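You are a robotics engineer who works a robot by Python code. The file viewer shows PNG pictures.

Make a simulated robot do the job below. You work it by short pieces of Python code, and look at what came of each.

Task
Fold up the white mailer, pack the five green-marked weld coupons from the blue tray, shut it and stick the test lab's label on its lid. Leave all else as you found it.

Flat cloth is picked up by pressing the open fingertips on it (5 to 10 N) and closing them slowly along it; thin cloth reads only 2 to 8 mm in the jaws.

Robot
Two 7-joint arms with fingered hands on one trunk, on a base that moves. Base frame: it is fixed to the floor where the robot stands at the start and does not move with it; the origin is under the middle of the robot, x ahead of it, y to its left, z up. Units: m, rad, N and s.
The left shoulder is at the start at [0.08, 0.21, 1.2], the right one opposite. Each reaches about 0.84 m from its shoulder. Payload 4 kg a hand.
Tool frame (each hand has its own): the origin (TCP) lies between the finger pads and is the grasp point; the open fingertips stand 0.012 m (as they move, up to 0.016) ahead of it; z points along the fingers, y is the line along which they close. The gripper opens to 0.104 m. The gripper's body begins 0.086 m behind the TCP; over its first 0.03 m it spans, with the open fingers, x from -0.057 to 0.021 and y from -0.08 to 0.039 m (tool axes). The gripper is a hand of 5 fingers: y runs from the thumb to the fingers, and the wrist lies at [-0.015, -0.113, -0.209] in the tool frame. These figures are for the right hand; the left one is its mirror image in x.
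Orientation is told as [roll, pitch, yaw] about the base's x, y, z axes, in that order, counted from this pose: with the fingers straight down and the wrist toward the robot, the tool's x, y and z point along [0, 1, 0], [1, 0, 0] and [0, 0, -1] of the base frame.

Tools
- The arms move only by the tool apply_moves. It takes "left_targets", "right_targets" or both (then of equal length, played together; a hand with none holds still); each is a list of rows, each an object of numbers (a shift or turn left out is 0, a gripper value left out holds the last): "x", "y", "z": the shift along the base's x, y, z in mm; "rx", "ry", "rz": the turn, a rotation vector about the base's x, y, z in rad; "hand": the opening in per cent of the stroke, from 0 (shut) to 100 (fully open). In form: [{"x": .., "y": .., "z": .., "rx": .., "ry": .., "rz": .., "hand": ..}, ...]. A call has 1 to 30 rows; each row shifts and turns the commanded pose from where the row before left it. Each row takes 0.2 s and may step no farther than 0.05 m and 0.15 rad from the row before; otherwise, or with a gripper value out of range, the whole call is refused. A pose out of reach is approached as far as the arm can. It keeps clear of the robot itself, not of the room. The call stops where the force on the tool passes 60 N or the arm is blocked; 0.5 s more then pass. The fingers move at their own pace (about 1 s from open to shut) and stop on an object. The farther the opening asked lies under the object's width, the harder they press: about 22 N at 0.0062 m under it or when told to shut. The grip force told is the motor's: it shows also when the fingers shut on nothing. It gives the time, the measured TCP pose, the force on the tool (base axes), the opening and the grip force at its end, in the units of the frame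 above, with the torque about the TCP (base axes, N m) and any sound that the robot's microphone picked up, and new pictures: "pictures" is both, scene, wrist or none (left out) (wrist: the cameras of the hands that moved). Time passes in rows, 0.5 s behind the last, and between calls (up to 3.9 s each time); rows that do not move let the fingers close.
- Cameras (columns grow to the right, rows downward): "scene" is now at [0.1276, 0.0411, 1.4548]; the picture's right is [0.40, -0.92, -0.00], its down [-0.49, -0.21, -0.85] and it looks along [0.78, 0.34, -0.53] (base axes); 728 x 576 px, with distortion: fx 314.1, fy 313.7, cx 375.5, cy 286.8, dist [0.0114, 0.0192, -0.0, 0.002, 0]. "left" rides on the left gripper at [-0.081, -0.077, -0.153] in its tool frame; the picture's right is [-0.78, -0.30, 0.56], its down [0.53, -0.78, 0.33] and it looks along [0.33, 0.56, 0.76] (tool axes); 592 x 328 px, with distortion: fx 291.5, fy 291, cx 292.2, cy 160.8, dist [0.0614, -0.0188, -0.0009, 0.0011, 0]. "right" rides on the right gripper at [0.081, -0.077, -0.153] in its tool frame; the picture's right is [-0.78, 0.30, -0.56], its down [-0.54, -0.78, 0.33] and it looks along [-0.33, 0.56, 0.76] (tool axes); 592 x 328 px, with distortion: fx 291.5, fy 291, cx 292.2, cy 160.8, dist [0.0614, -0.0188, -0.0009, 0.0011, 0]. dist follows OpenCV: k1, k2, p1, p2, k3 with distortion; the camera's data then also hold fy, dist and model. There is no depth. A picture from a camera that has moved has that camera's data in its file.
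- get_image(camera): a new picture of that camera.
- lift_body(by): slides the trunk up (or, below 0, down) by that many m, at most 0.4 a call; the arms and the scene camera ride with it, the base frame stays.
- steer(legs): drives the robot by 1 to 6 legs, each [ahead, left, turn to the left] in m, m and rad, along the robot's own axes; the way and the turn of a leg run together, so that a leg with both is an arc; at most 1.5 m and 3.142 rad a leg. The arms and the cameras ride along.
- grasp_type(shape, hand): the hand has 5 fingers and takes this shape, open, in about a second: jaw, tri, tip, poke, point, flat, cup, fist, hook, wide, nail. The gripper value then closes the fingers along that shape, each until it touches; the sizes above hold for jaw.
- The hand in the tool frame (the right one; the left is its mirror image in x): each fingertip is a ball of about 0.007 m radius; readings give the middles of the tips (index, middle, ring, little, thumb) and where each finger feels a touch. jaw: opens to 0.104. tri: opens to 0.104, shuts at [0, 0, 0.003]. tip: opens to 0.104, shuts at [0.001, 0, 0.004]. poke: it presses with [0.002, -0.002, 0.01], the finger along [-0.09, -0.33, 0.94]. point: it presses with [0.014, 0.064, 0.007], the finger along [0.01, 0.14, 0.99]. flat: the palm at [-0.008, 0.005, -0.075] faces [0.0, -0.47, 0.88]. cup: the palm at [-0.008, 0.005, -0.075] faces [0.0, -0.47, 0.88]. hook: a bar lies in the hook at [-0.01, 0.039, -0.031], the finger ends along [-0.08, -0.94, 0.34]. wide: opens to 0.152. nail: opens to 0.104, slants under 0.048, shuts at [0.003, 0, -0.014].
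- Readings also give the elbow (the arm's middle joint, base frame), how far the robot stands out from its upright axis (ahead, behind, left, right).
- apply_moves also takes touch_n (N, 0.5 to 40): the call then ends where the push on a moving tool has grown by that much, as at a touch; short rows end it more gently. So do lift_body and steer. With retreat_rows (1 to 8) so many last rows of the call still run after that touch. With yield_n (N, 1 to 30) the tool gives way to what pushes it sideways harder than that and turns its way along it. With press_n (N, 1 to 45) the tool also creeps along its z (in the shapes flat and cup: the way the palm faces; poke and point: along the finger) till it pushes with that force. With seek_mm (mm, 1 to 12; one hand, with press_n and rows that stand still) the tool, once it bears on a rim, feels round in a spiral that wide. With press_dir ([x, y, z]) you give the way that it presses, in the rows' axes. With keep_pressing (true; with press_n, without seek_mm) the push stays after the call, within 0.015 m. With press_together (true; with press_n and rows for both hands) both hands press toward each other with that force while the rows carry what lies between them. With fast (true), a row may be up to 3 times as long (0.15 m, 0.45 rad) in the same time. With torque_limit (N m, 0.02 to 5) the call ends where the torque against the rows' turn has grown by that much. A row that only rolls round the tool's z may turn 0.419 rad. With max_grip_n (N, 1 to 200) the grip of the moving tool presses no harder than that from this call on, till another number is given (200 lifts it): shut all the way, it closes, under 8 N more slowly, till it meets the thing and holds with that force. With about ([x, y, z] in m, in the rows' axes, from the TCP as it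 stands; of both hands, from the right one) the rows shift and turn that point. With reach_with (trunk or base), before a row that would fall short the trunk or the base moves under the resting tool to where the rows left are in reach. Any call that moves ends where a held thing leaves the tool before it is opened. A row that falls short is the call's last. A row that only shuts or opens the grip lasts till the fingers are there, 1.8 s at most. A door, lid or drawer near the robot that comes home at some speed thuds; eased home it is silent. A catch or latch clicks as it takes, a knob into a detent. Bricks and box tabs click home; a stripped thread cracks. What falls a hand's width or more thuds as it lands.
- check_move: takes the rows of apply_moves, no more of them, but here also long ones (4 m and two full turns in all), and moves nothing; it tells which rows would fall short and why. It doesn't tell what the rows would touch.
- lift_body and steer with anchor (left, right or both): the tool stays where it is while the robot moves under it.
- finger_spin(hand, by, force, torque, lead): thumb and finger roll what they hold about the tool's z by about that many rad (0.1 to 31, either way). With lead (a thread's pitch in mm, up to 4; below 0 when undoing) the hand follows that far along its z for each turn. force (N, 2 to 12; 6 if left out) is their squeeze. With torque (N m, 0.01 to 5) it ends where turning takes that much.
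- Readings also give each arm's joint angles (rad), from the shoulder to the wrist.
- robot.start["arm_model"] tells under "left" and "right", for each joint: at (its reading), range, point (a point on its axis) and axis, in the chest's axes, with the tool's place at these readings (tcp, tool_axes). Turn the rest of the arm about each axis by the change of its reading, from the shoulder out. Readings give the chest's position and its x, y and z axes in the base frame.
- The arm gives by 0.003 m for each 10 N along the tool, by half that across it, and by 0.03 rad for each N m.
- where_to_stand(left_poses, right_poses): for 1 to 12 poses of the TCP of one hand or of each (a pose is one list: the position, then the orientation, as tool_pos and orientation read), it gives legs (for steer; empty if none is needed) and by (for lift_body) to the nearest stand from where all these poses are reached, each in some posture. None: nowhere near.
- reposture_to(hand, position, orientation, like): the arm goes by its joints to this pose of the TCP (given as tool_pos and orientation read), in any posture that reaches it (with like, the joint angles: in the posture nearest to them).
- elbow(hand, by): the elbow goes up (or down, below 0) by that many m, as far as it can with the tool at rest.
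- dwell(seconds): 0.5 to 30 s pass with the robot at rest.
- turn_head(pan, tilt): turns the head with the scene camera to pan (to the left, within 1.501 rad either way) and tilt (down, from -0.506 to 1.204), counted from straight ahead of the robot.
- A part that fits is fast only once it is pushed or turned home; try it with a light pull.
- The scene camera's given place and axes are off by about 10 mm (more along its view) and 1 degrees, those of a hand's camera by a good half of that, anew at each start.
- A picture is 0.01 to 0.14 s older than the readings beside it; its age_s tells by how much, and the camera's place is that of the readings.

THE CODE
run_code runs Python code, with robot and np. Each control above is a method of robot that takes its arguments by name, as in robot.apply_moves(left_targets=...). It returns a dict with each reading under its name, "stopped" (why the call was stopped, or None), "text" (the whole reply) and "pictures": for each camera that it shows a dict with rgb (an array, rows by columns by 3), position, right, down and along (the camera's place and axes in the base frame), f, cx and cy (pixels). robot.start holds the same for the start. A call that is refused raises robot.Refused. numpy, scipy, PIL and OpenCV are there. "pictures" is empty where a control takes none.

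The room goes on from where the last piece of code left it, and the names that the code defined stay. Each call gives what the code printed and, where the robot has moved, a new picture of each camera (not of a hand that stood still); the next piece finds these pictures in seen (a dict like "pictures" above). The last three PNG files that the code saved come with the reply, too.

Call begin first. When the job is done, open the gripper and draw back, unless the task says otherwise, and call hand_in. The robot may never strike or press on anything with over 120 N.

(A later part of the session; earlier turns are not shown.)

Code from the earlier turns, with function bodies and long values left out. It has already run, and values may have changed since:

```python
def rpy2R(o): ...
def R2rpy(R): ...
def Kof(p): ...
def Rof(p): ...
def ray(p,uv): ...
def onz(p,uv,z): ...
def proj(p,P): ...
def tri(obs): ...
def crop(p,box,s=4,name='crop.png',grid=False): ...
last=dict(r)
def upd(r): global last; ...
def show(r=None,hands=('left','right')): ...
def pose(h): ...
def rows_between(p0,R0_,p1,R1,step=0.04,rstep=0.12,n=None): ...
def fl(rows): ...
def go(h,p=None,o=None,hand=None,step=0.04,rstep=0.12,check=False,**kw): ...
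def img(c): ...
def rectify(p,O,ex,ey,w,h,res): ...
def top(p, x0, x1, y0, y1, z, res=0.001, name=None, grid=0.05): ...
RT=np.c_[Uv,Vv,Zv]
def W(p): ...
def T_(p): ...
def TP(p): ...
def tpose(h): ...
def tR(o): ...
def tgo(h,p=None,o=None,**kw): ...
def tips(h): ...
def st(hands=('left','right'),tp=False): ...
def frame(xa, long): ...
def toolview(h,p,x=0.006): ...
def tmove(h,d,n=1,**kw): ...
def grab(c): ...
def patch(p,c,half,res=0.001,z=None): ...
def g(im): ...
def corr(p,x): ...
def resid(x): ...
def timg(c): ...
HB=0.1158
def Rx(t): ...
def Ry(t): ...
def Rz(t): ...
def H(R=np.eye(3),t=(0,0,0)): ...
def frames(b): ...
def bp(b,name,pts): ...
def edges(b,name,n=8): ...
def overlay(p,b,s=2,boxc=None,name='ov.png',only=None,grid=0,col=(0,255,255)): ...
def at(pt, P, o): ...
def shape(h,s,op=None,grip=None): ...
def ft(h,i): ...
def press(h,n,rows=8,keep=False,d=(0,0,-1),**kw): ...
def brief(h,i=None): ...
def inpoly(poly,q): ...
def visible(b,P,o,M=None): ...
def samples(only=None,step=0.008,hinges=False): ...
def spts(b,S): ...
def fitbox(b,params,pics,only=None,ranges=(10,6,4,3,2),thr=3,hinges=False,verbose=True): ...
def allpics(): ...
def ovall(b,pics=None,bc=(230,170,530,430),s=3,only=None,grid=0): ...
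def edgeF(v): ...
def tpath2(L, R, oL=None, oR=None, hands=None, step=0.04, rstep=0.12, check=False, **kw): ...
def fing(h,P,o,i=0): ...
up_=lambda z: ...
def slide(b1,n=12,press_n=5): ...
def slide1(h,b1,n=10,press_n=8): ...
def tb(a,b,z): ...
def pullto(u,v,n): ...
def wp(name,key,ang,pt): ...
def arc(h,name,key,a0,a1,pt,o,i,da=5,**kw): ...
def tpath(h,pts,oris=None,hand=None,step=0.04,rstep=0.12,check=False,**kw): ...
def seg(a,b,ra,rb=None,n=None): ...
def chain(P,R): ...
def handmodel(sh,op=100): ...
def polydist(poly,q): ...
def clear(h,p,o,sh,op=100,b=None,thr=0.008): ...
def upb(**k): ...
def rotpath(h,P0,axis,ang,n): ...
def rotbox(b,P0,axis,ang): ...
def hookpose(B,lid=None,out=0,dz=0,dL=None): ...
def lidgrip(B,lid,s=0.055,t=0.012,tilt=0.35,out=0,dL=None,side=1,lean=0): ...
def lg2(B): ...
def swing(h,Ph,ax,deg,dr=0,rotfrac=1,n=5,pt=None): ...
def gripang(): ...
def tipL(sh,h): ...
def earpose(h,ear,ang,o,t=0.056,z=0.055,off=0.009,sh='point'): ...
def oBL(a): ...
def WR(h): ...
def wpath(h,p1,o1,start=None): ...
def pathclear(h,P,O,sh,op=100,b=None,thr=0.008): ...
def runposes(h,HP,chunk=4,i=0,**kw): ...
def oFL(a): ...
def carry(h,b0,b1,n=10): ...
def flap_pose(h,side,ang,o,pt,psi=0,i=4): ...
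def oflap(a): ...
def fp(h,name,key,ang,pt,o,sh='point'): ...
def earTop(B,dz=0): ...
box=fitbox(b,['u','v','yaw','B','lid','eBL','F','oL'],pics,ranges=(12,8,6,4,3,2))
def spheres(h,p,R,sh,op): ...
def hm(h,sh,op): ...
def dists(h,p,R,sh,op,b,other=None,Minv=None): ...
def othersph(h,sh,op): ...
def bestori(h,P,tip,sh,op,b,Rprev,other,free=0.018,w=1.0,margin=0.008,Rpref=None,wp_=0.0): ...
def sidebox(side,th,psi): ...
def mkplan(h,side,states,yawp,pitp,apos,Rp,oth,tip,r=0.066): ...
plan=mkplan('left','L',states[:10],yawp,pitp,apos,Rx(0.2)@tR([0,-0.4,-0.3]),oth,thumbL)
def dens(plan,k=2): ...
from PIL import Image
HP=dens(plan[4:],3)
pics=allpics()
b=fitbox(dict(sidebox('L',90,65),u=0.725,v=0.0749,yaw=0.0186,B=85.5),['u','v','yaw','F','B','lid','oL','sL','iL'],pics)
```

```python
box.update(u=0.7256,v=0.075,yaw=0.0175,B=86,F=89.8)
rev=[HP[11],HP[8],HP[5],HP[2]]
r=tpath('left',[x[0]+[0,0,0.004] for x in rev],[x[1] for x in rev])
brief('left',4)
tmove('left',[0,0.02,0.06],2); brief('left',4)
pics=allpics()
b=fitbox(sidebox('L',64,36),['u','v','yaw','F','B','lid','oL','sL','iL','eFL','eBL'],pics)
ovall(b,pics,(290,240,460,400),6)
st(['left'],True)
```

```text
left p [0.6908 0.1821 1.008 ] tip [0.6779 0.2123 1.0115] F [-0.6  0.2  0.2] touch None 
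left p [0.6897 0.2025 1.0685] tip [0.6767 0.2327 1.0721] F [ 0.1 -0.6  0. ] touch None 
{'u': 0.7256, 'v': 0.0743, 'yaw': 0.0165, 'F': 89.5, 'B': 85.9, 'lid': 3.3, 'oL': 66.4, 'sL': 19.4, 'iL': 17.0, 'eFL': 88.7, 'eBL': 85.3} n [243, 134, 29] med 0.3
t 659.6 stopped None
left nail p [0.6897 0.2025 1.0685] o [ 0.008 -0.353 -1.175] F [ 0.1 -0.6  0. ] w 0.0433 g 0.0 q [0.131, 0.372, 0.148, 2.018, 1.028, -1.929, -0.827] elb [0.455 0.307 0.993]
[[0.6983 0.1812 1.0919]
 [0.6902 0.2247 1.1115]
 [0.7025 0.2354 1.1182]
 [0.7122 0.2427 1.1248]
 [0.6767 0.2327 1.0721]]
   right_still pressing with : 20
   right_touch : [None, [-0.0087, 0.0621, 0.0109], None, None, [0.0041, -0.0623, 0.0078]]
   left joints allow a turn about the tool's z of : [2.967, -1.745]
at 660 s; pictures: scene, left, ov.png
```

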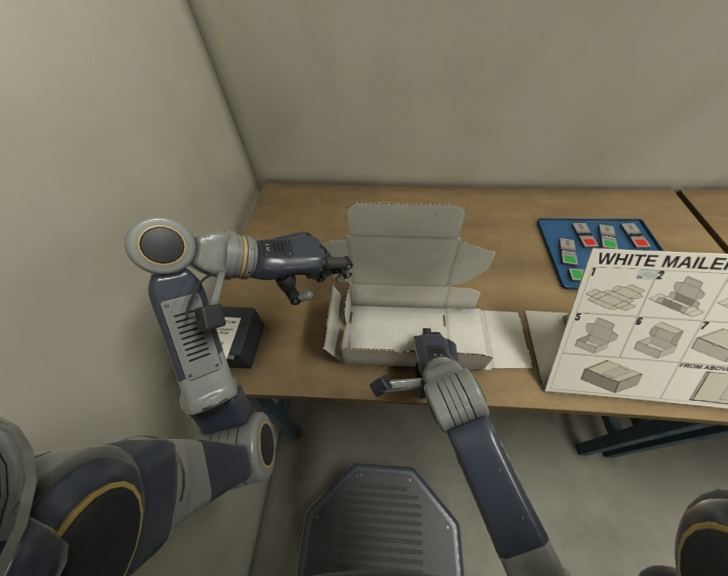

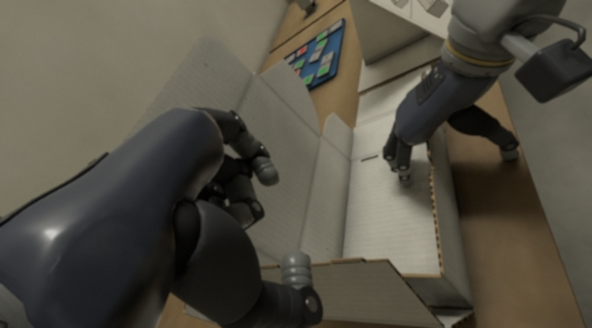

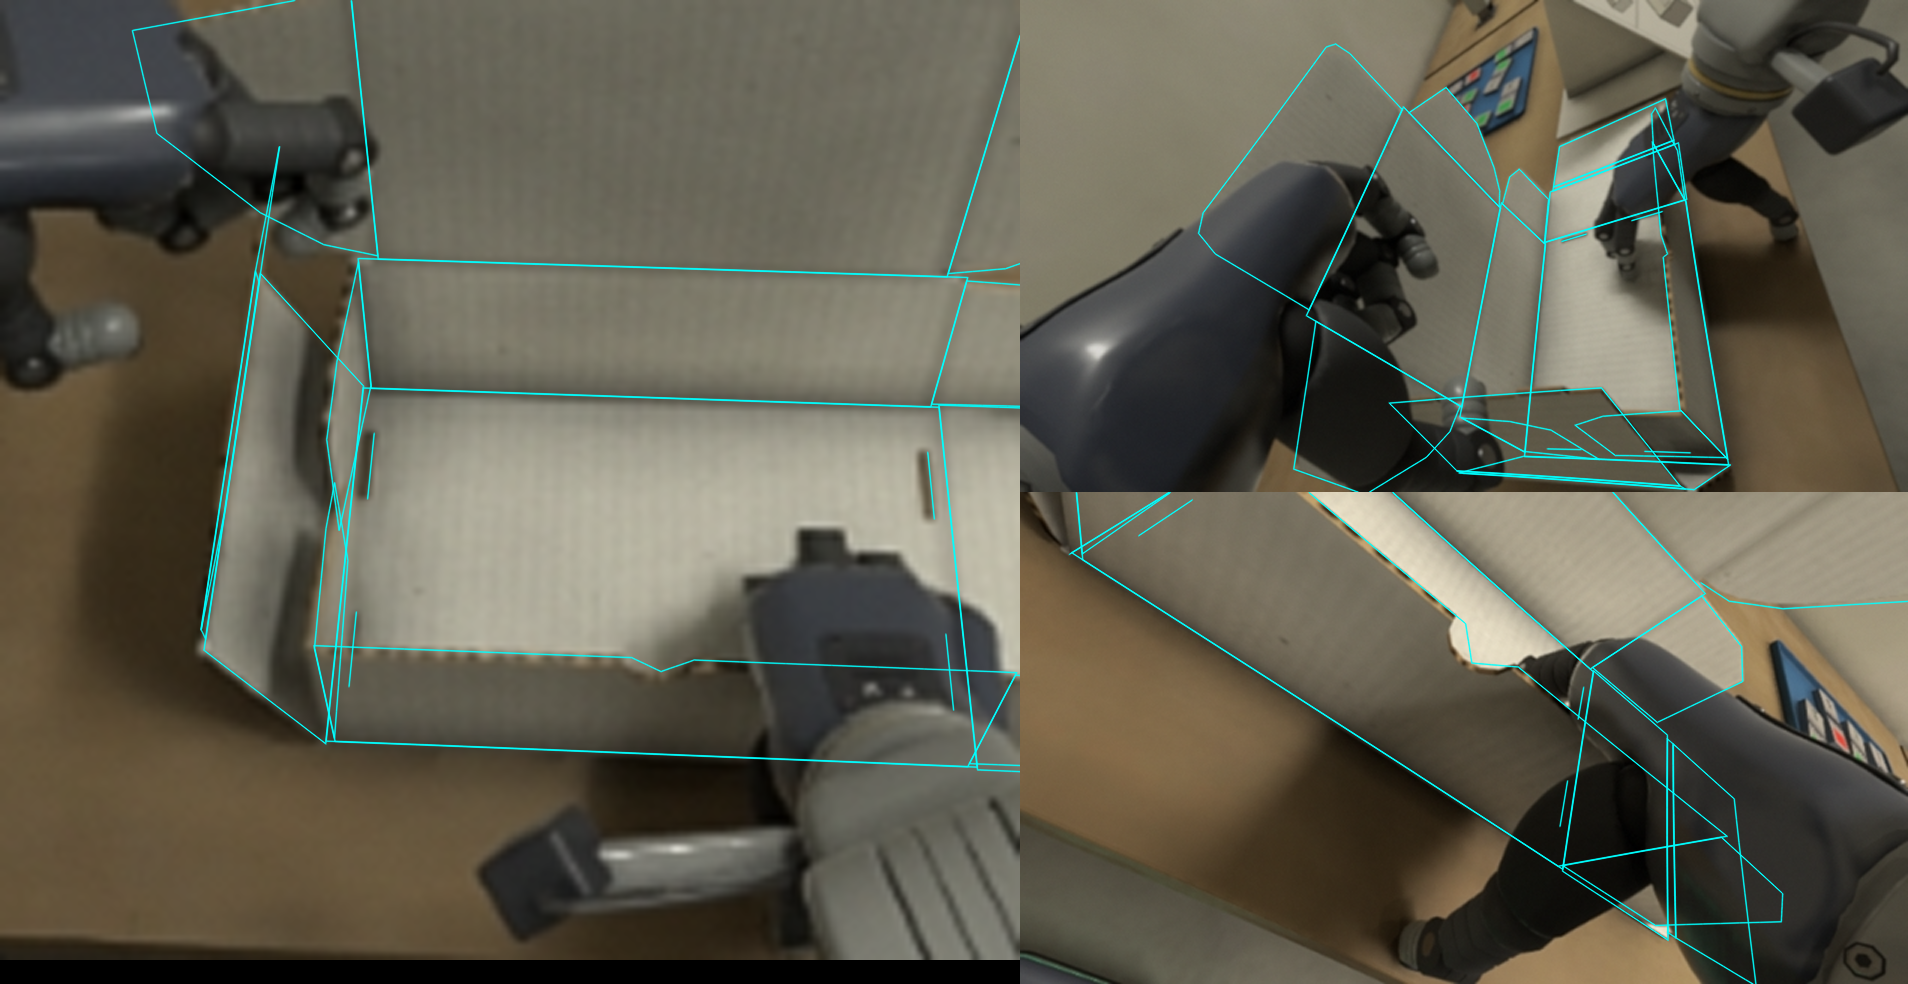

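```python
box.update(b)
def jawtips(h,op):
    s=1 if h=='right' else -1; w=op/100*0.052
    return np.array([-0.011*s,0.007+w,0.004]),np.array([0,-0.008-w,0.0025])
def rollplan(h,side,states,a0=-0.012):
    s=1 if side=='L' else -1; out=[]
    for th,psi,pit,r,gap,off in states:
        bb=sidebox(side,th,psi)
        R=tR([0,pit,-s*np.pi/2+box['yaw']])
        P=bp(bb,'i'+side,(a0+0.011,s*r,-(0.0085+off)))
        op=100
        if gap is not None:
            Mi=np.linalg.inv(frames(bb)['base'])
            for op in np.arange(100,-1,-1):
                f,t=jawtips(h,op); T=P+R@(t-f)
                if s*(Mi[:3,:3]@T+Mi[:3,3])[1]<=HB+0.0085+gap: break
        f,t=jawtips(h,op); p=P-R@f
        out.append((p,R,bb,float(op)))
    return out
S=[(66,36,-0.15,0.062,None,0.012),(74,37,-0.15,0.062,None,0.003),(82,38,-0.15,0.062,None,0.002),(90,40,-0.2,0.062,None,0.001),(91,55,-0.25,0.062,None,0),(91,70,-0.3,0.06,0.02,0),(91,82,-0.35,0.06,0.008,0),(91,94,-0.35,0.06,0.003,0),(90,106,-0.3,0.06,0.001,0),(90,118,-0.22,0.06,0.001,0),(90,130,-0.14,0.06,0.001,0),(90,142,-0.07,0.06,0.0,0),(90,154,-0.02,0.06,0,0),(90,165,0,0.06,0,0),(90,175,0,0.06,0,0)]
RP=rollplan('left','L',S)
oth=othersph('right','jaw',100)
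for s_,(p,R,bb,op) in zip(S,RP):
    n,A,db,de=dists('left',p,R,'jaw',op,bb,oth)
    f,t=jawtips('left',op)
    print(s_[:2],np.round(p,3),op,'thumb',np.round(p+R@t,3),'wr',np.round(p+R@WR('left'),3),'env',round(de.min(),3),clear('left',p,R,'jaw',op,bb,0.001))
P,O=wpath('left',RP[0][0]+[0,0.01,0.06],RP[0][1])
print(pathclear('left',P,O,'jaw',100))
print(tpath('left',P+[x[0] for x in RP],O+[x[1] for x in RP],check=True))
```

```text
(66, 36) [0.71  0.29  0.995] 100.0 thumb [0.709 0.349 0.983] wr [0.723 0.434 1.185] env 0.044 []
(74, 37) [0.71  0.26  0.996] 100.0 thumb [0.71  0.319 0.984] wr [0.723 0.403 1.186] env 0.074 []
(82, 38) [0.711 0.237 0.995] 100.0 thumb [0.71  0.296 0.984] wr [0.723 0.38  1.185] env 0.097 []
(90, 40) [0.711 0.214 0.987] 100.0 thumb [0.71  0.272 0.973] wr [0.724 0.366 1.17 ] env 0.104 [('index', 'iL', 1), ('middle', 'iL', 1)]
(91, 55) [0.712 0.197 0.972] 100.0 thumb [0.711 0.254 0.955] wr [0.724 0.358 1.147] env 0.086 [('index', 'iL', 0), ('middle', 'iL', 0)]
(91, 70) [0.712 0.174 0.959] 73.0 thumb [0.711 0.218 0.943] wr [0.724 0.344 1.125] env 0.075 [('index', 'iL', 0), ('middle', 'iL', 0)]
(91, 82) [0.712 0.166 0.945] 68.0 thumb [0.711 0.206 0.928] wr [0.724 0.344 1.103] env 0.068 [('index', 'iL', 0), ('middle', 'iL', 0)]
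(91, 94) [0.712 0.162 0.933] 65.0 thumb [0.711 0.201 0.916] wr [0.724 0.34  1.09 ] env 0.06 [('index', 'iL', 0), ('middle', 'iL', 0)]
(90, 106) [0.712 0.162 0.923] 60.0 thumb [0.712 0.199 0.909] wr [0.724 0.332 1.09 ] env 0.053 [('index', 'iL', 0), ('middle', 'iL', 0), ('thumb', 'oL', -1)]
(90, 118) [0.712 0.163 0.914] 56.0 thumb [0.711 0.199 0.903] wr [0.725 0.319 1.093] env 0.047 [('index', 'iL', 0), ('middle', 'iL', 0), ('thumb', 'oL', -1)]
(90, 130) [0.712 0.165 0.905] 50.0 thumb [0.712 0.199 0.898] wr [0.725 0.307 1.096] env 0.042 [('index', 'iL', 0), ('middle', 'iL', 0), ('thumb', 'oL', -1)]
(90, 142) [0.712 0.169 0.897] 42.0 thumb [0.712 0.198 0.893] wr [0.725 0.296 1.098] env 0.036 [('index', 'iL', 0), ('middle', 'iL', 0), ('thumb', 'eFL', 1), ('thumb', 'oL', -1)]
(90, 154) [0.712 0.173 0.89 ] 32.0 thumb [0.712 0.197 0.887] wr [0.725 0.29  1.097] env 0.029 [('index', 'iL', 0), ('middle', 'iL', 0), ('thumb', 'eFL', 0), ('thumb', 'oL', -2)]
(90, 165) [0.712 0.178 0.884] 23.0 thumb [0.712 0.198 0.882] wr [0.725 0.291 1.093] env 0.023 [('index', 'iL', 0), ('middle', 'iL', 0), ('thumb', 'eFL', 1), ('thumb', 'oL', -1)]
(90, 175) [0.712 0.183 0.88 ] 13.0 thumb [0.712 0.198 0.878] wr [0.725 0.296 1.089] env 0.019 [('index', 'iL', 0), ('middle', 'iL', 0), ('ring', 'iL', 0), ('thumb', 'eFL', 0), ('thumb', 'oL', -2)]
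{}
every row is in reach
left fingertips at the last pose, as now bent (base frame): [[0.728, 0.043, 0.893], [0.743, 0.075, 0.926], [0.759, 0.075, 0.934], [0.771, 0.075, 0.941], [0.736, 0.102, 0.894]]
at 662 s; pictures: scene
```

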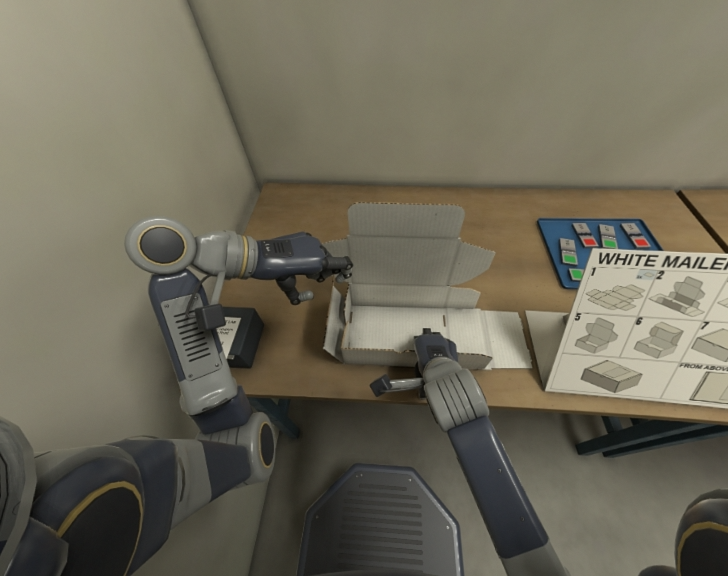

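```python
def runroll(h,RP,sub=2,**kw):
    p0,R0=tpose(h); rows=[]
    for p,R,bb,op in RP:
        rr=rows_between(W(p0),RT@R0,W(p),RT@R,max(0.004,np.linalg.norm(p-p0)/sub+1e-6),0.1)
        rr[min(1,len(rr)-1)]['hand']=op; rows+=rr; p0,R0=p,R
    r=upd(robot.apply_moves(**{h+'_targets':fl(rows)},**kw))
    T=tips(h); print('mid',T[1],'thumb',T[4],'F',np.round(T_(r[h+'_contact_force']),1),'w',r[h+'_width'],'g',r[h+'_grasp_force'],'touch',[j for j,x in enumerate(r.get(h+'_touch') or []) if x],r['stopped'],[ (k,r[k]) for k in r if 'sound' in k or 'heard' in k])
    return r
tmove('left',[0,0.02,0.015],1)
shape('left','jaw',100,20)
P,O=wpath('left',RP[0][0]+[0,0.01,0.06],RP[0][1]); tpath('left',P,O); st(['left'])
runroll('left',RP[:1],3)
runroll('left',RP[1:4])
runroll('left',RP[4:6])
runroll('left',RP[6:8])
pics=allpics()
b=fitbox(RP[7][2],['u','v','yaw','F','B','oL','sL','iL'],pics)
ovall(b,pics,(290,240,460,400),6)
```

```text
t 667.5 stopped None
left jaw p [0.711  0.3035 1.0545] o [-0.    -0.155 -1.558] F [ 0.4 -0.2  0. ] w 0.0966 g 0.1 q [0.787, 0.764, -0.578, 1.592, 1.407, -2.016, -1.098] elb [0.491 0.448 1.054]
   right_still pressing with : 20
   right_touch : [None, [-0.0098, 0.0611, 0.0116], None, None, [0.0045, -0.061, 0.0083]]
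   left joints allow a turn about the tool's z of : [2.269, -1.92]
mid [0.7196 0.2297 0.9995] thumb [0.7075 0.3481 0.9839] F [0.9 0.5 0.5] w 0.0966 g 0.0 touch [] None []
mid [0.7251 0.1566 0.9937] thumb [0.7138 0.273  0.9735] F [0.5 0.6 0.2] w 0.0965 g 0.1 touch [1] None []
mid [0.7209 0.1277 0.9722] thumb [0.7082 0.2184 0.9441] F [ 0.6 -0.2  0.5] w 0.0789 g 13.0 touch [1] None []
mid [0.7252 0.1257 0.943 ] thumb [0.7136 0.2002 0.9174] F [-0.6  0.6  1. ] w 0.0645 g 0.0 touch [1] None []
{'u': 0.7255, 'v': 0.0756, 'yaw': 0.0195, 'F': 89.9, 'B': 85.5, 'oL': 93.1, 'sL': 38.1, 'iL': 54.8} n [228, 105, 37] med 0.46
at 673 s; pictures: scene, left, ov.png
```

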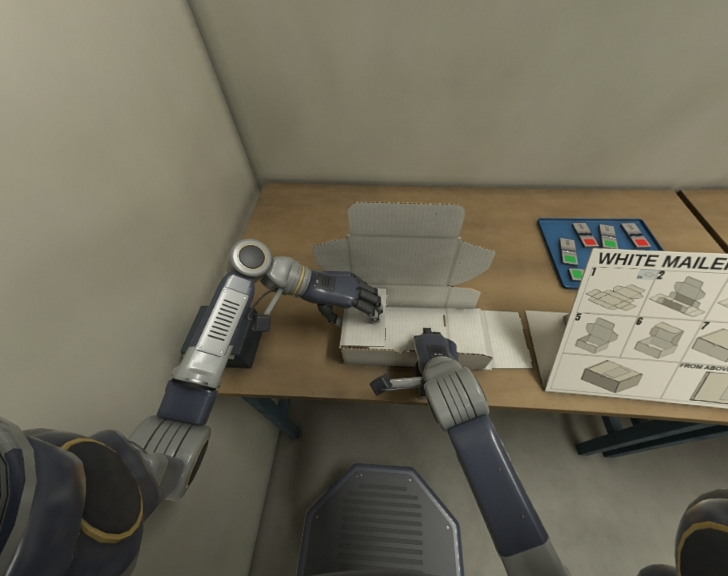

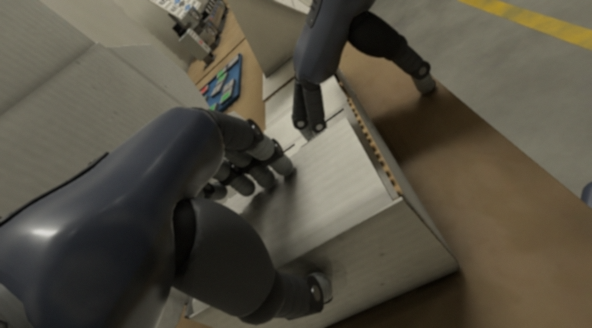

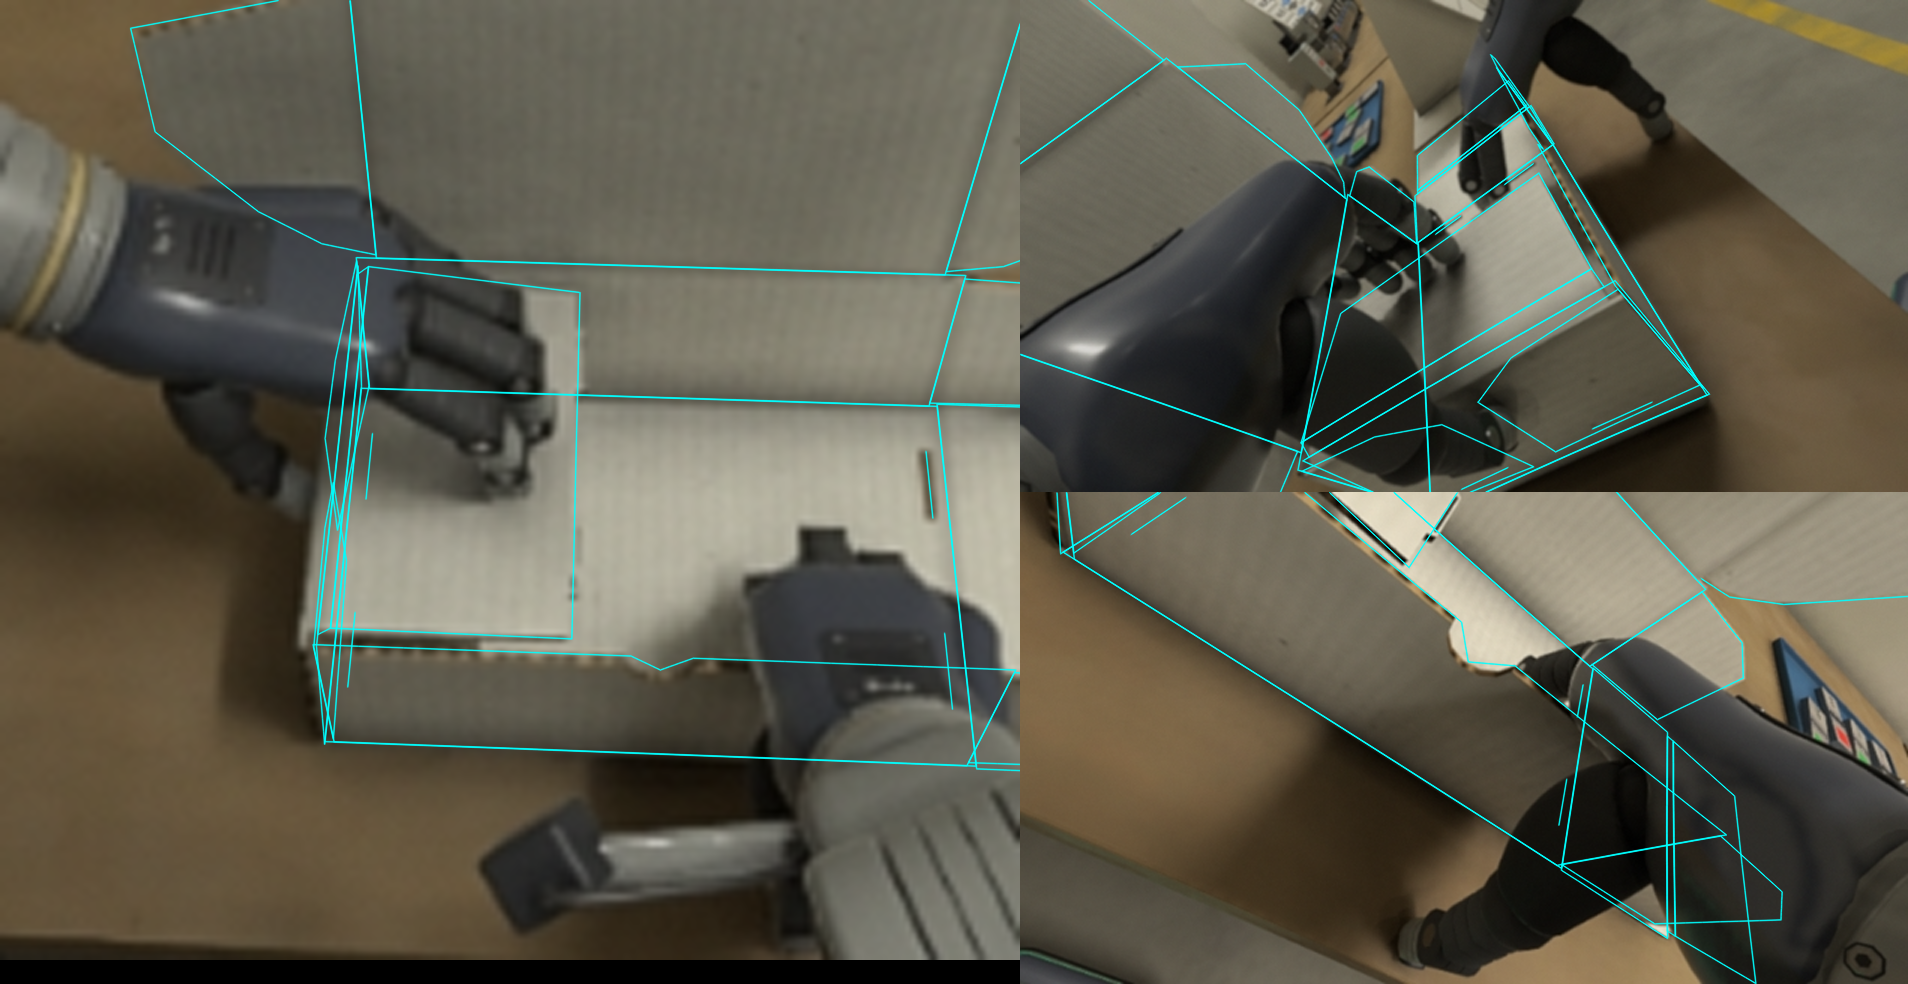

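```python
for k in (8,9,10,11,12):
    r=runroll('left',RP[k:k+1])
    if r['stopped'] or np.linalg.norm(r['left_contact_force'])>8: break
pics=allpics()
b=fitbox(RP[k][2],['u','v','yaw','F','B','oL','sL','iL'],pics)
ovall(b,pics,(290,240,460,400),6)
```

```text
mid [0.724  0.1323 0.9274] thumb [0.7113 0.1975 0.9087] F [-0.7  8.7  1.6] w 0.0526 g 8.1 touch [0, 4] None []
{'u': 0.7246, 'v': 0.0759, 'yaw': 0.0177, 'F': 90.2, 'B': 85.4, 'oL': 93.2, 'sL': 59.2, 'iL': 48.5} n [221, 104, 39] med 0.29
at 676 s; pictures: scene, left, ov.png
```

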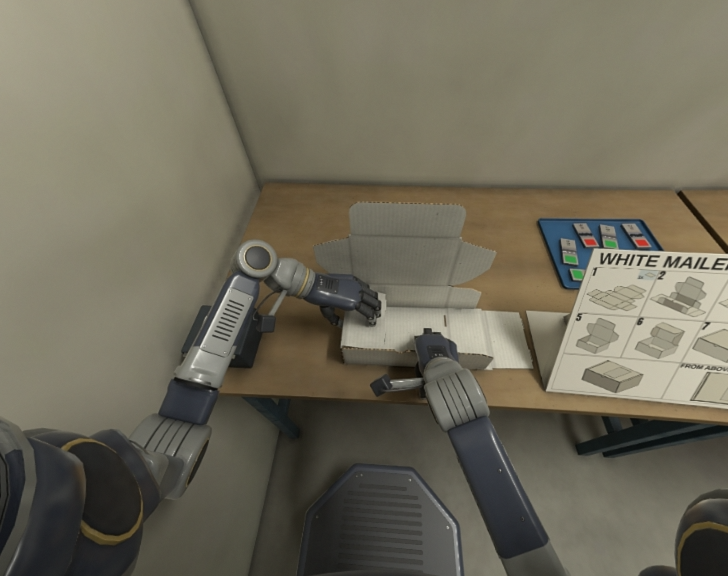

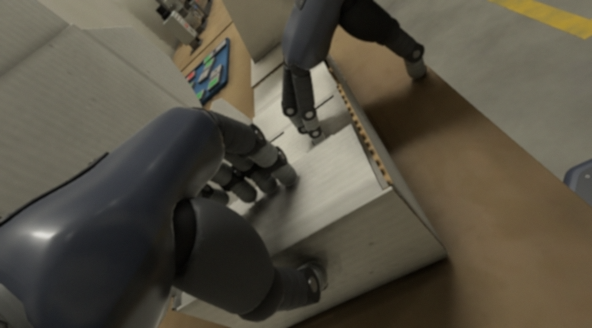

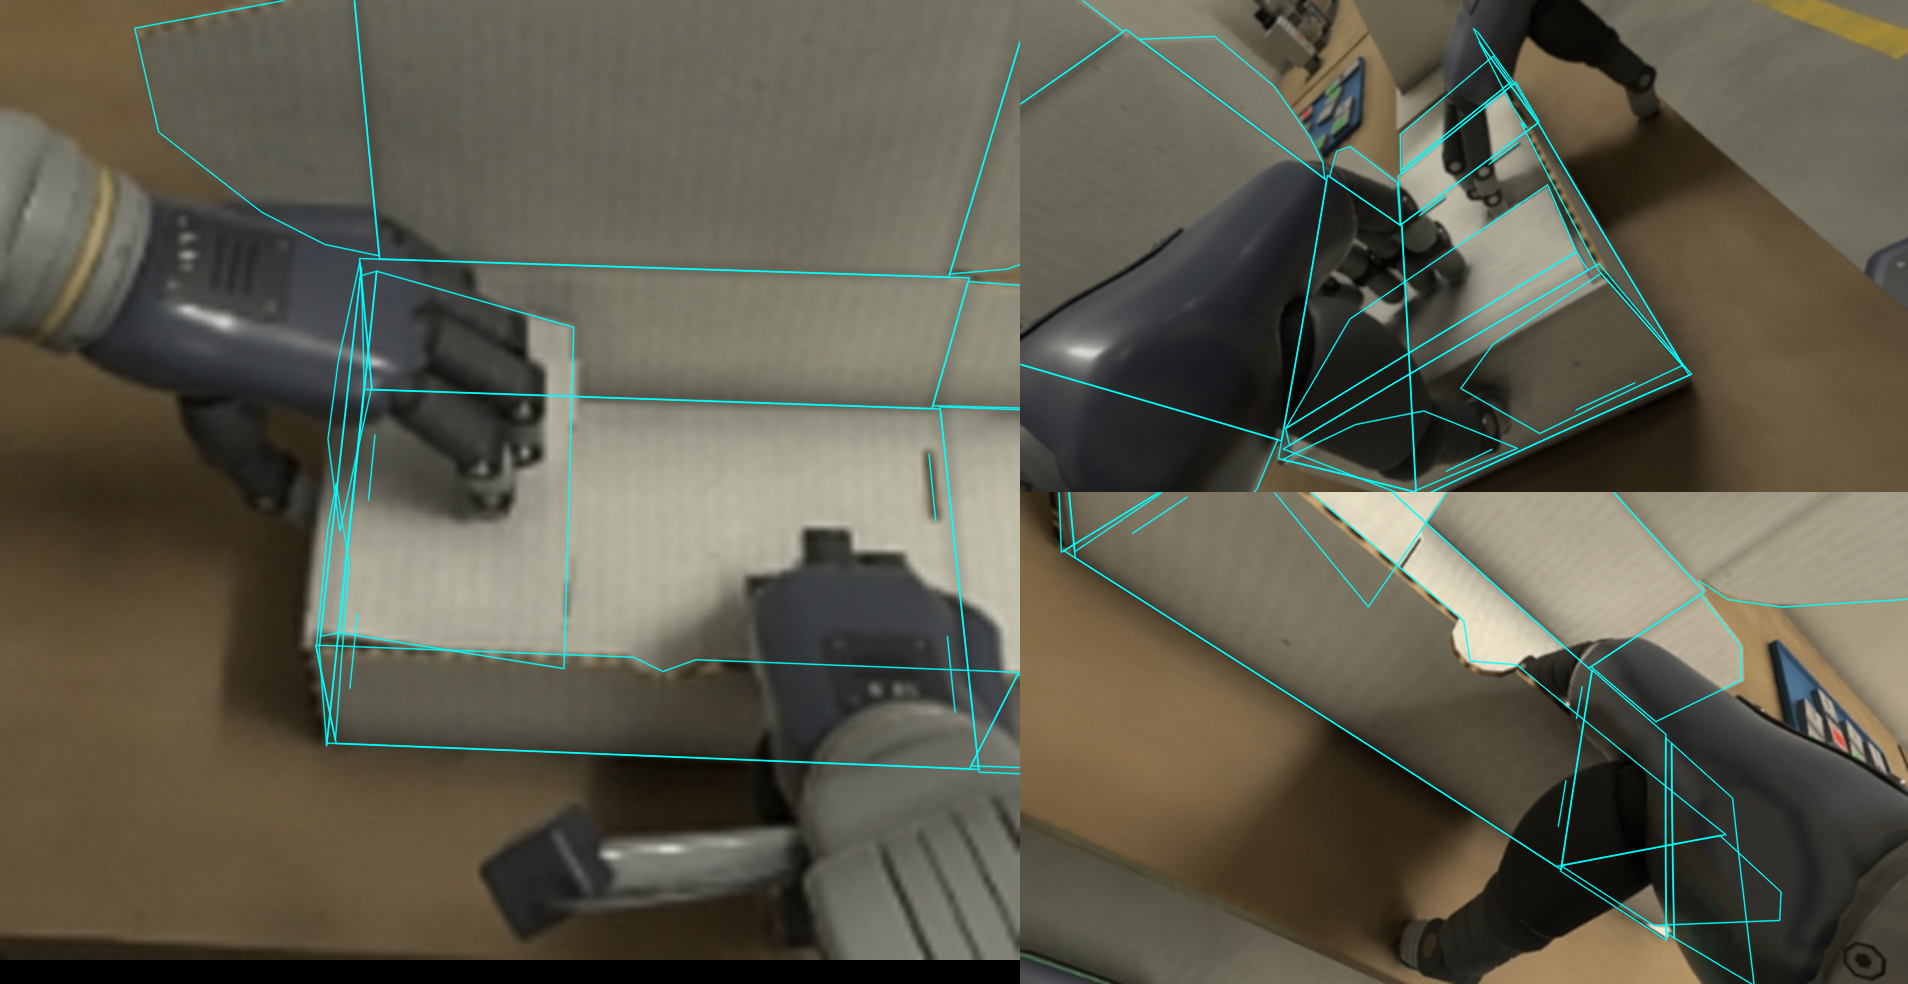

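```python
st(['left','right'],True)
print(np.array(last['left_fingertips']))
print(RP[8][0],RP[8][3])
print(last['text'])
b=fitbox(b,['u','v','yaw','roll','z'],pics,only=['lid','tuck','dR','oR','iR','eBR','eFR','F','base'])
```

```text
t 676.0 stopped None
left jaw p [0.7126 0.1661 0.9211] o [-0.003 -0.295 -1.55 ] F [-0.7  8.7  1.6] w 0.0526 g 8.1 q [0.763, 0.475, -0.941, 1.503, 1.293, -1.52, -1.264] elb [0.445 0.402 1.009]
[[0.707  0.1348 0.9264]
 [0.724  0.1323 0.9274]
 [0.7402 0.1318 0.9317]
 [0.7552 0.1339 0.944 ]
 [0.7113 0.1975 0.9087]]
right jaw p [0.6438 0.025  0.8609] o [-0.005 -0.049  0.036] F [-1.8 -3.  19.2] w 0.089 g 0.2 q [0.213, -0.328, -0.675, 1.981, -0.471, -1.075, 0.417] elb [ 0.25  -0.106  1.001]
[[ 0.7029  0.0332  0.8613]
 [ 0.7024  0.0155  0.8602]
 [ 0.7043 -0.0001  0.8636]
 [ 0.7014 -0.0157  0.8828]
 [ 0.5882  0.0224  0.8581]]
   left_touch : [[-0.0061, 0.0276, 0.0099], None, None, None, [0.0003, -0.0281, 0.0051]]
   right_still pressing with : 20
   right_touch : [None, [-0.0086, 0.0626, 0.0108], None, None, [0.0048, -0.0608, 0.0078]]
   left joints allow a turn about the tool's z of : [2.269, -2.618]
[[-0.0062  0.0314  0.004 ]
 [ 0.0107  0.0344  0.0038]
 [ 0.0269  0.0365 -0.0001]
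 [ 0.0419  0.0383 -0.0124]
 [-0.0006 -0.0336  0.0028]]
[0.7121 0.162  0.9234] 60.0
t: 676.0
left_tool_pos: [0.7296, 0.0556, 0.9211]
left_orientation: [-0.003, -0.295, -1.703]
left_contact_force: [0.6, 8.7, 1.6]
left_wrist_torque: [0.11, -0.02, 0.02]
left_width: 0.0526
left_grasp_force: 8.1
left_shape: jaw
left_fingertips: [[-0.0062, 0.0314, 0.004], [0.0107, 0.0344, 0.0038], [0.0269, 0.0365, -0.0001], [0.0419, 0.0383, -0.0124], [-0.0006, -0.0336, 0.0028]]
left_touch: [[-0.0061, 0.0276, 0.0099], -, -, -, [0.0003, -0.0281, 0.0051]]
left_joint angles: [0.763, 0.475, -0.941, 1.503, 1.293, -1.52, -1.264]
left_elbow: [0.5006, 0.3292, 1.009]
right_tool_pos: [0.6401, -0.0734, 0.8609]
right_orientation: [-0.005, -0.049, -0.117]
right_contact_force: [-2.2, -2.7, 19.2]
right_still pressing with: 20
right_wrist_torque: [-0.27, -0.98, -0.1]
right_width: 0.089
right_grasp_force: 0.2
right_shape: jaw
right_fingertips: [[0.0061, 0.0593, 0.0025], [-0.0116, 0.0581, 0.0036], [-0.0273, 0.0596, 0.0004], [-0.0429, 0.0571, -0.0189], [-0.0006, -0.0557, 0.0001]]
right_touch: [-, [-0.0086, 0.0626, 0.0108], -, -, [0.0048, -0.0608, 0.0078]]
right_joint angles: [0.213, -0.328, -0.675, 1.981, -0.471, -1.075, 0.417]
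right_elbow: [0.231, -0.1429, 1.0009]
left joints allow a turn about the tool's z of: [2.269, -2.618]
trunk travel left (down, up): [-0.655, 0.185]
robot x, y, heading: [0.2961, 0.0502, -0.156]
stands out: [0.493, 0.27, 0.375, 0.284]
chest position: [0.2919, 0.0493, 1.2805]
chest axes: [[0.9881, -0.154, 0.0005], [0.154, 0.9881, -0.0024], [-0.0001, 0.0024, 1.0]]
head pan, tilt: [0.052, 0.949]
{'u': 0.7264, 'v': 0.0753, 'yaw': 0.0039, 'roll': -0.0147, 'z': 0.8506} n [160, 72, 31] med 0.45
at 676 s; pictures: none, as the robot has not moved
```

```python
for k in (9,10,11,12):
    p,R,bb,op=RP[k]
    r=runroll('left',[(p+[0,0.002,0],R,bb,op)],max_grip_n=5)
    if r['stopped'] or np.linalg.norm(r['left_contact_force'])>10: break
print(k,tpose('left')[0],np.array(last['left_fingertips']))
pics=allpics()
b=fitbox(RP[k][2],['u','v','yaw','F','B','oL','sL','iL'],pics)
ovall(b,pics,(290,240,460,400),6)
```

```text
mid [0.721  0.1215 0.9197] thumb [0.71   0.1978 0.9028] F [0.8 4.3 3.3] w 0.0603 g 5.0 touch [0, 1, 4] None []
mid [0.7221 0.1327 0.9061] thumb [0.7096 0.199  0.8979] F [-0.1  1.3  2.1] w 0.0531 g 5.2 touch [0, 1, 4] None []
mid [0.7243 0.1412 0.8961] thumb [0.712  0.1998 0.8944] F [-1.3  1.4  3.6] w 0.0446 g 5.5 touch [0, 1, 2, 4] None []
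mid [0.725  0.1481 0.8862] thumb [0.7128 0.1996 0.8861] F [0.8 0.8 2. ] w 0.0382 g 4.9 touch [0, 4] None []
12 [0.7135 0.1743 0.8887] [[-0.0064  0.0241  0.0029]
 [ 0.011   0.0263  0.0031]
 [ 0.0265  0.0248 -0.0001]
 [ 0.0423  0.0241 -0.0116]
 [-0.0002 -0.0254  0.002 ]]
{'u': 0.7245, 'v': 0.0752, 'yaw': 0.0185, 'F': 90.0, 'B': 86.5, 'oL': 87.3, 'sL': -33.0, 'iL': 163.9} n [207, 82, 31] med 0.39
at 682 s; pictures: scene, left, ov.png
```

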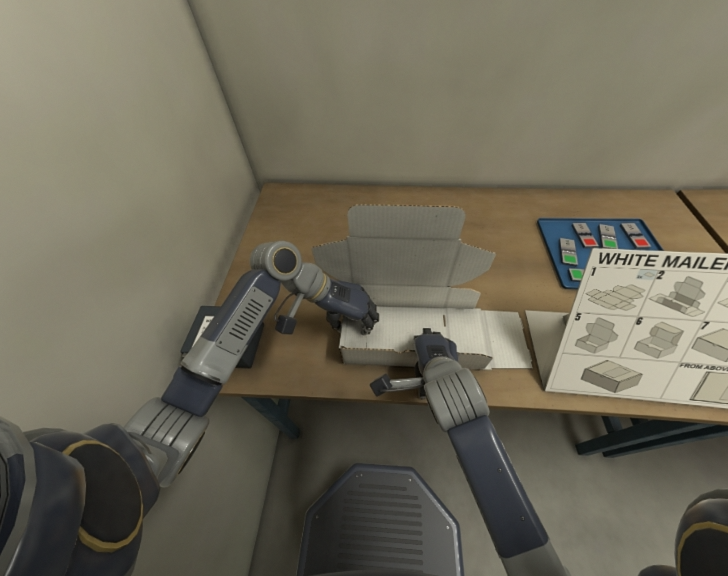

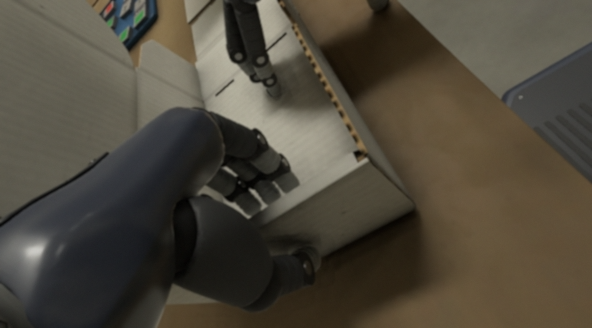

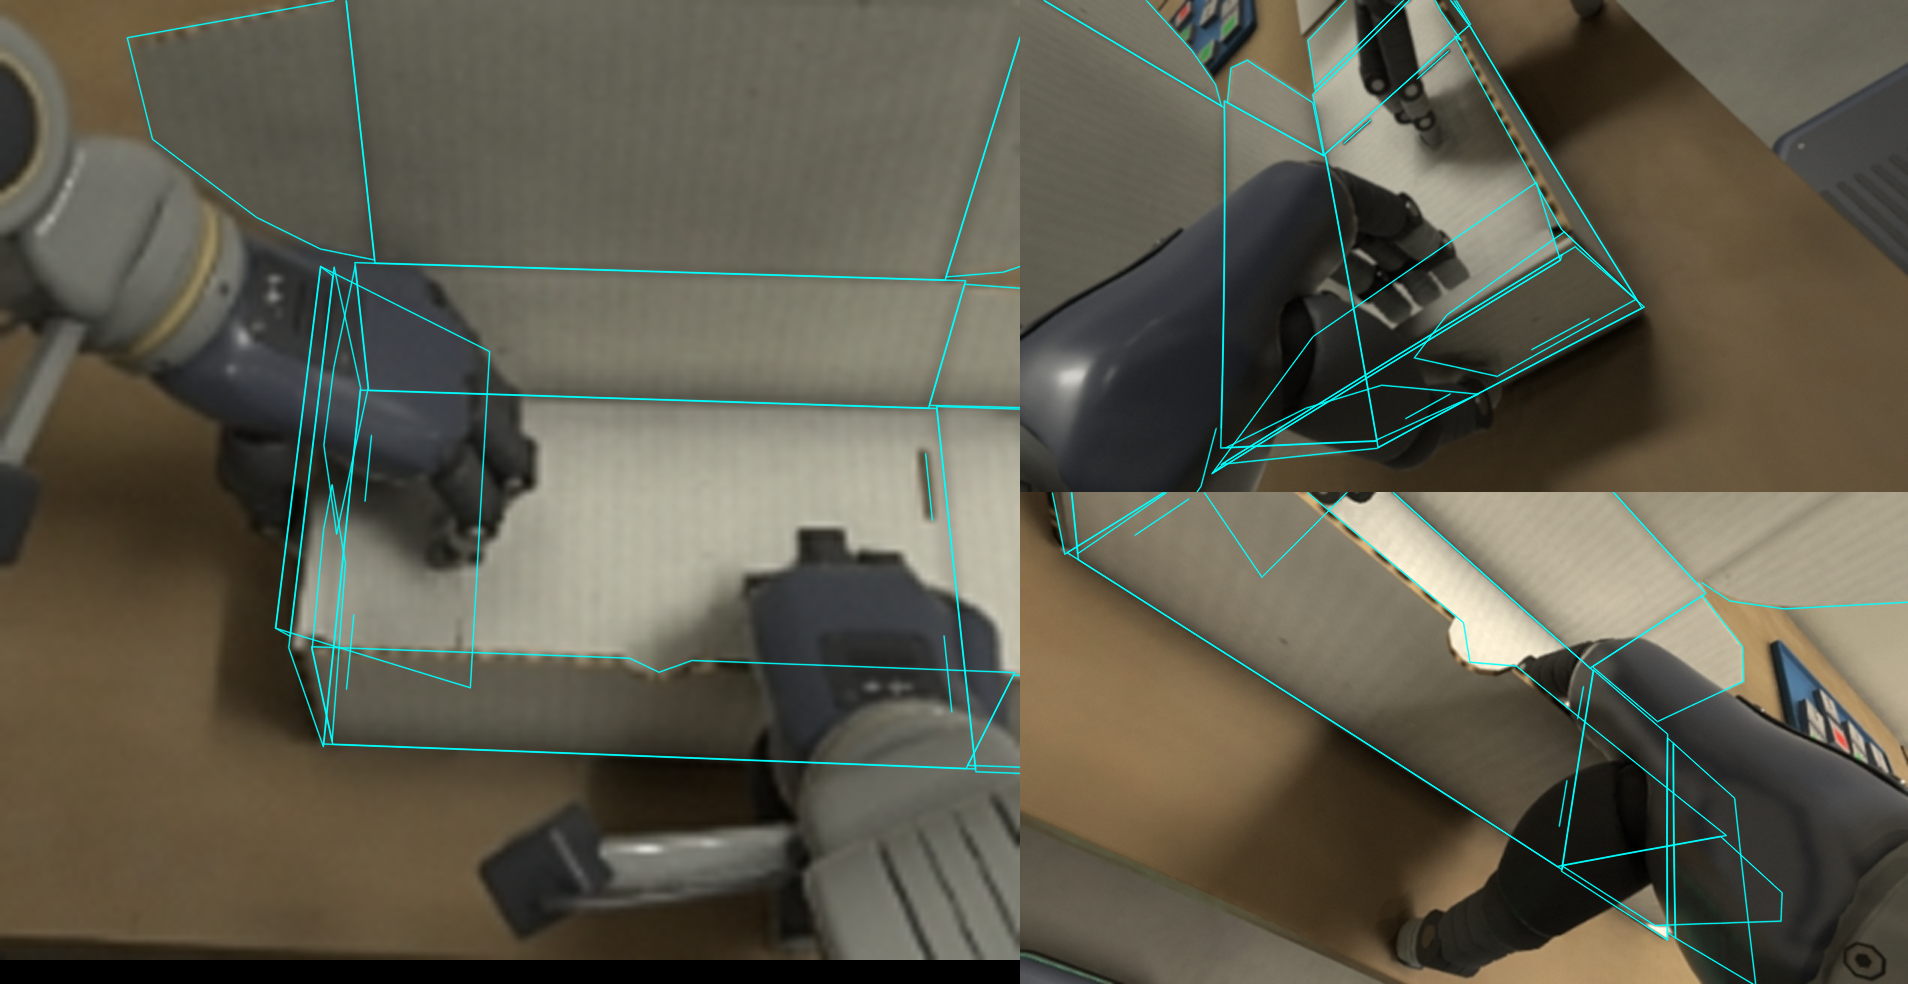

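```python
for k,g in ((13,8),(14,12)):
    p,R,bb,op=RP[k]
    r=runroll('left',[(p+[0,0.002,0],R,bb,op)],max_grip_n=g)
    r=upd(robot.apply_moves(left_targets=[{}]*3)); print(r['left_width'],r['left_grasp_force'],T_(r['left_contact_force']),[k for k in r if k not in robot.start])
    if r['stopped'] or np.linalg.norm(r['left_contact_force'])>12: break
st(['left'],True)
pics=allpics()
ovall(None,pics,(290,240,460,400),6)
```

```text
mid [0.7234 0.1609 0.8822] thumb [0.7137 0.1986 0.8831] F [0.9 1.2 1.2] w 0.029 g 8.3 touch [0, 1, 4] None []
0.0241 5.0 [2.2348 1.2553 2.2   ] ['left_mean force', 'left_touch', 'right_mean force', 'right_still pressing with', 'right_touch', "left joints allow a turn about the tool's z of"]
mid [0.7223 0.1653 0.8805] thumb [0.7118 0.2009 0.8817] F [ 0.9 -4.9  7.7] w 0.0239 g 11.9 touch [0, 1, 2, 4] None []
0.0244 11.9 [ 1.9863 -5.6634  7.1   ] ['left_mean force', 'left_touch', 'right_mean force', 'right_still pressing with', 'right_touch', "left joints allow a turn about the tool's z of"]
t 687.9 stopped None
left jaw p [0.7116 0.184  0.8836] o [-0.002 -0.007 -1.557] F [ 2.  -5.7  7.1] w 0.0244 g 11.9 q [0.738, 0.525, -1.065, 1.513, 1.066, -1.506, -1.155] elb [0.457 0.409 1.015]
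[[0.7056 0.1649 0.8795]
 [0.7226 0.1654 0.8804]
 [0.74   0.1653 0.8834]
 [0.7546 0.168  0.8963]
 [0.7119 0.2009 0.8816]]
   left_mean force : [0.32, -5.27, 6.94]
   left_touch : [[-0.0058, 0.0148, 0.0049], [0.0109, 0.0135, 0.0041], [0.0274, 0.0144, 0.0017], None, [0.0002, -0.0105, 0.0021]]
   right_mean force : [-1.29, 0.62, 19.71]
   right_still pressing with : 20
   right_touch : [None, [-0.01, 0.0617, 0.0116], None, None, [0.005, -0.0608, 0.0092]]
   left joints allow a turn about the tool's z of : [2.443, -2.618]
at 688 s; pictures: scene, left, ov.png
```

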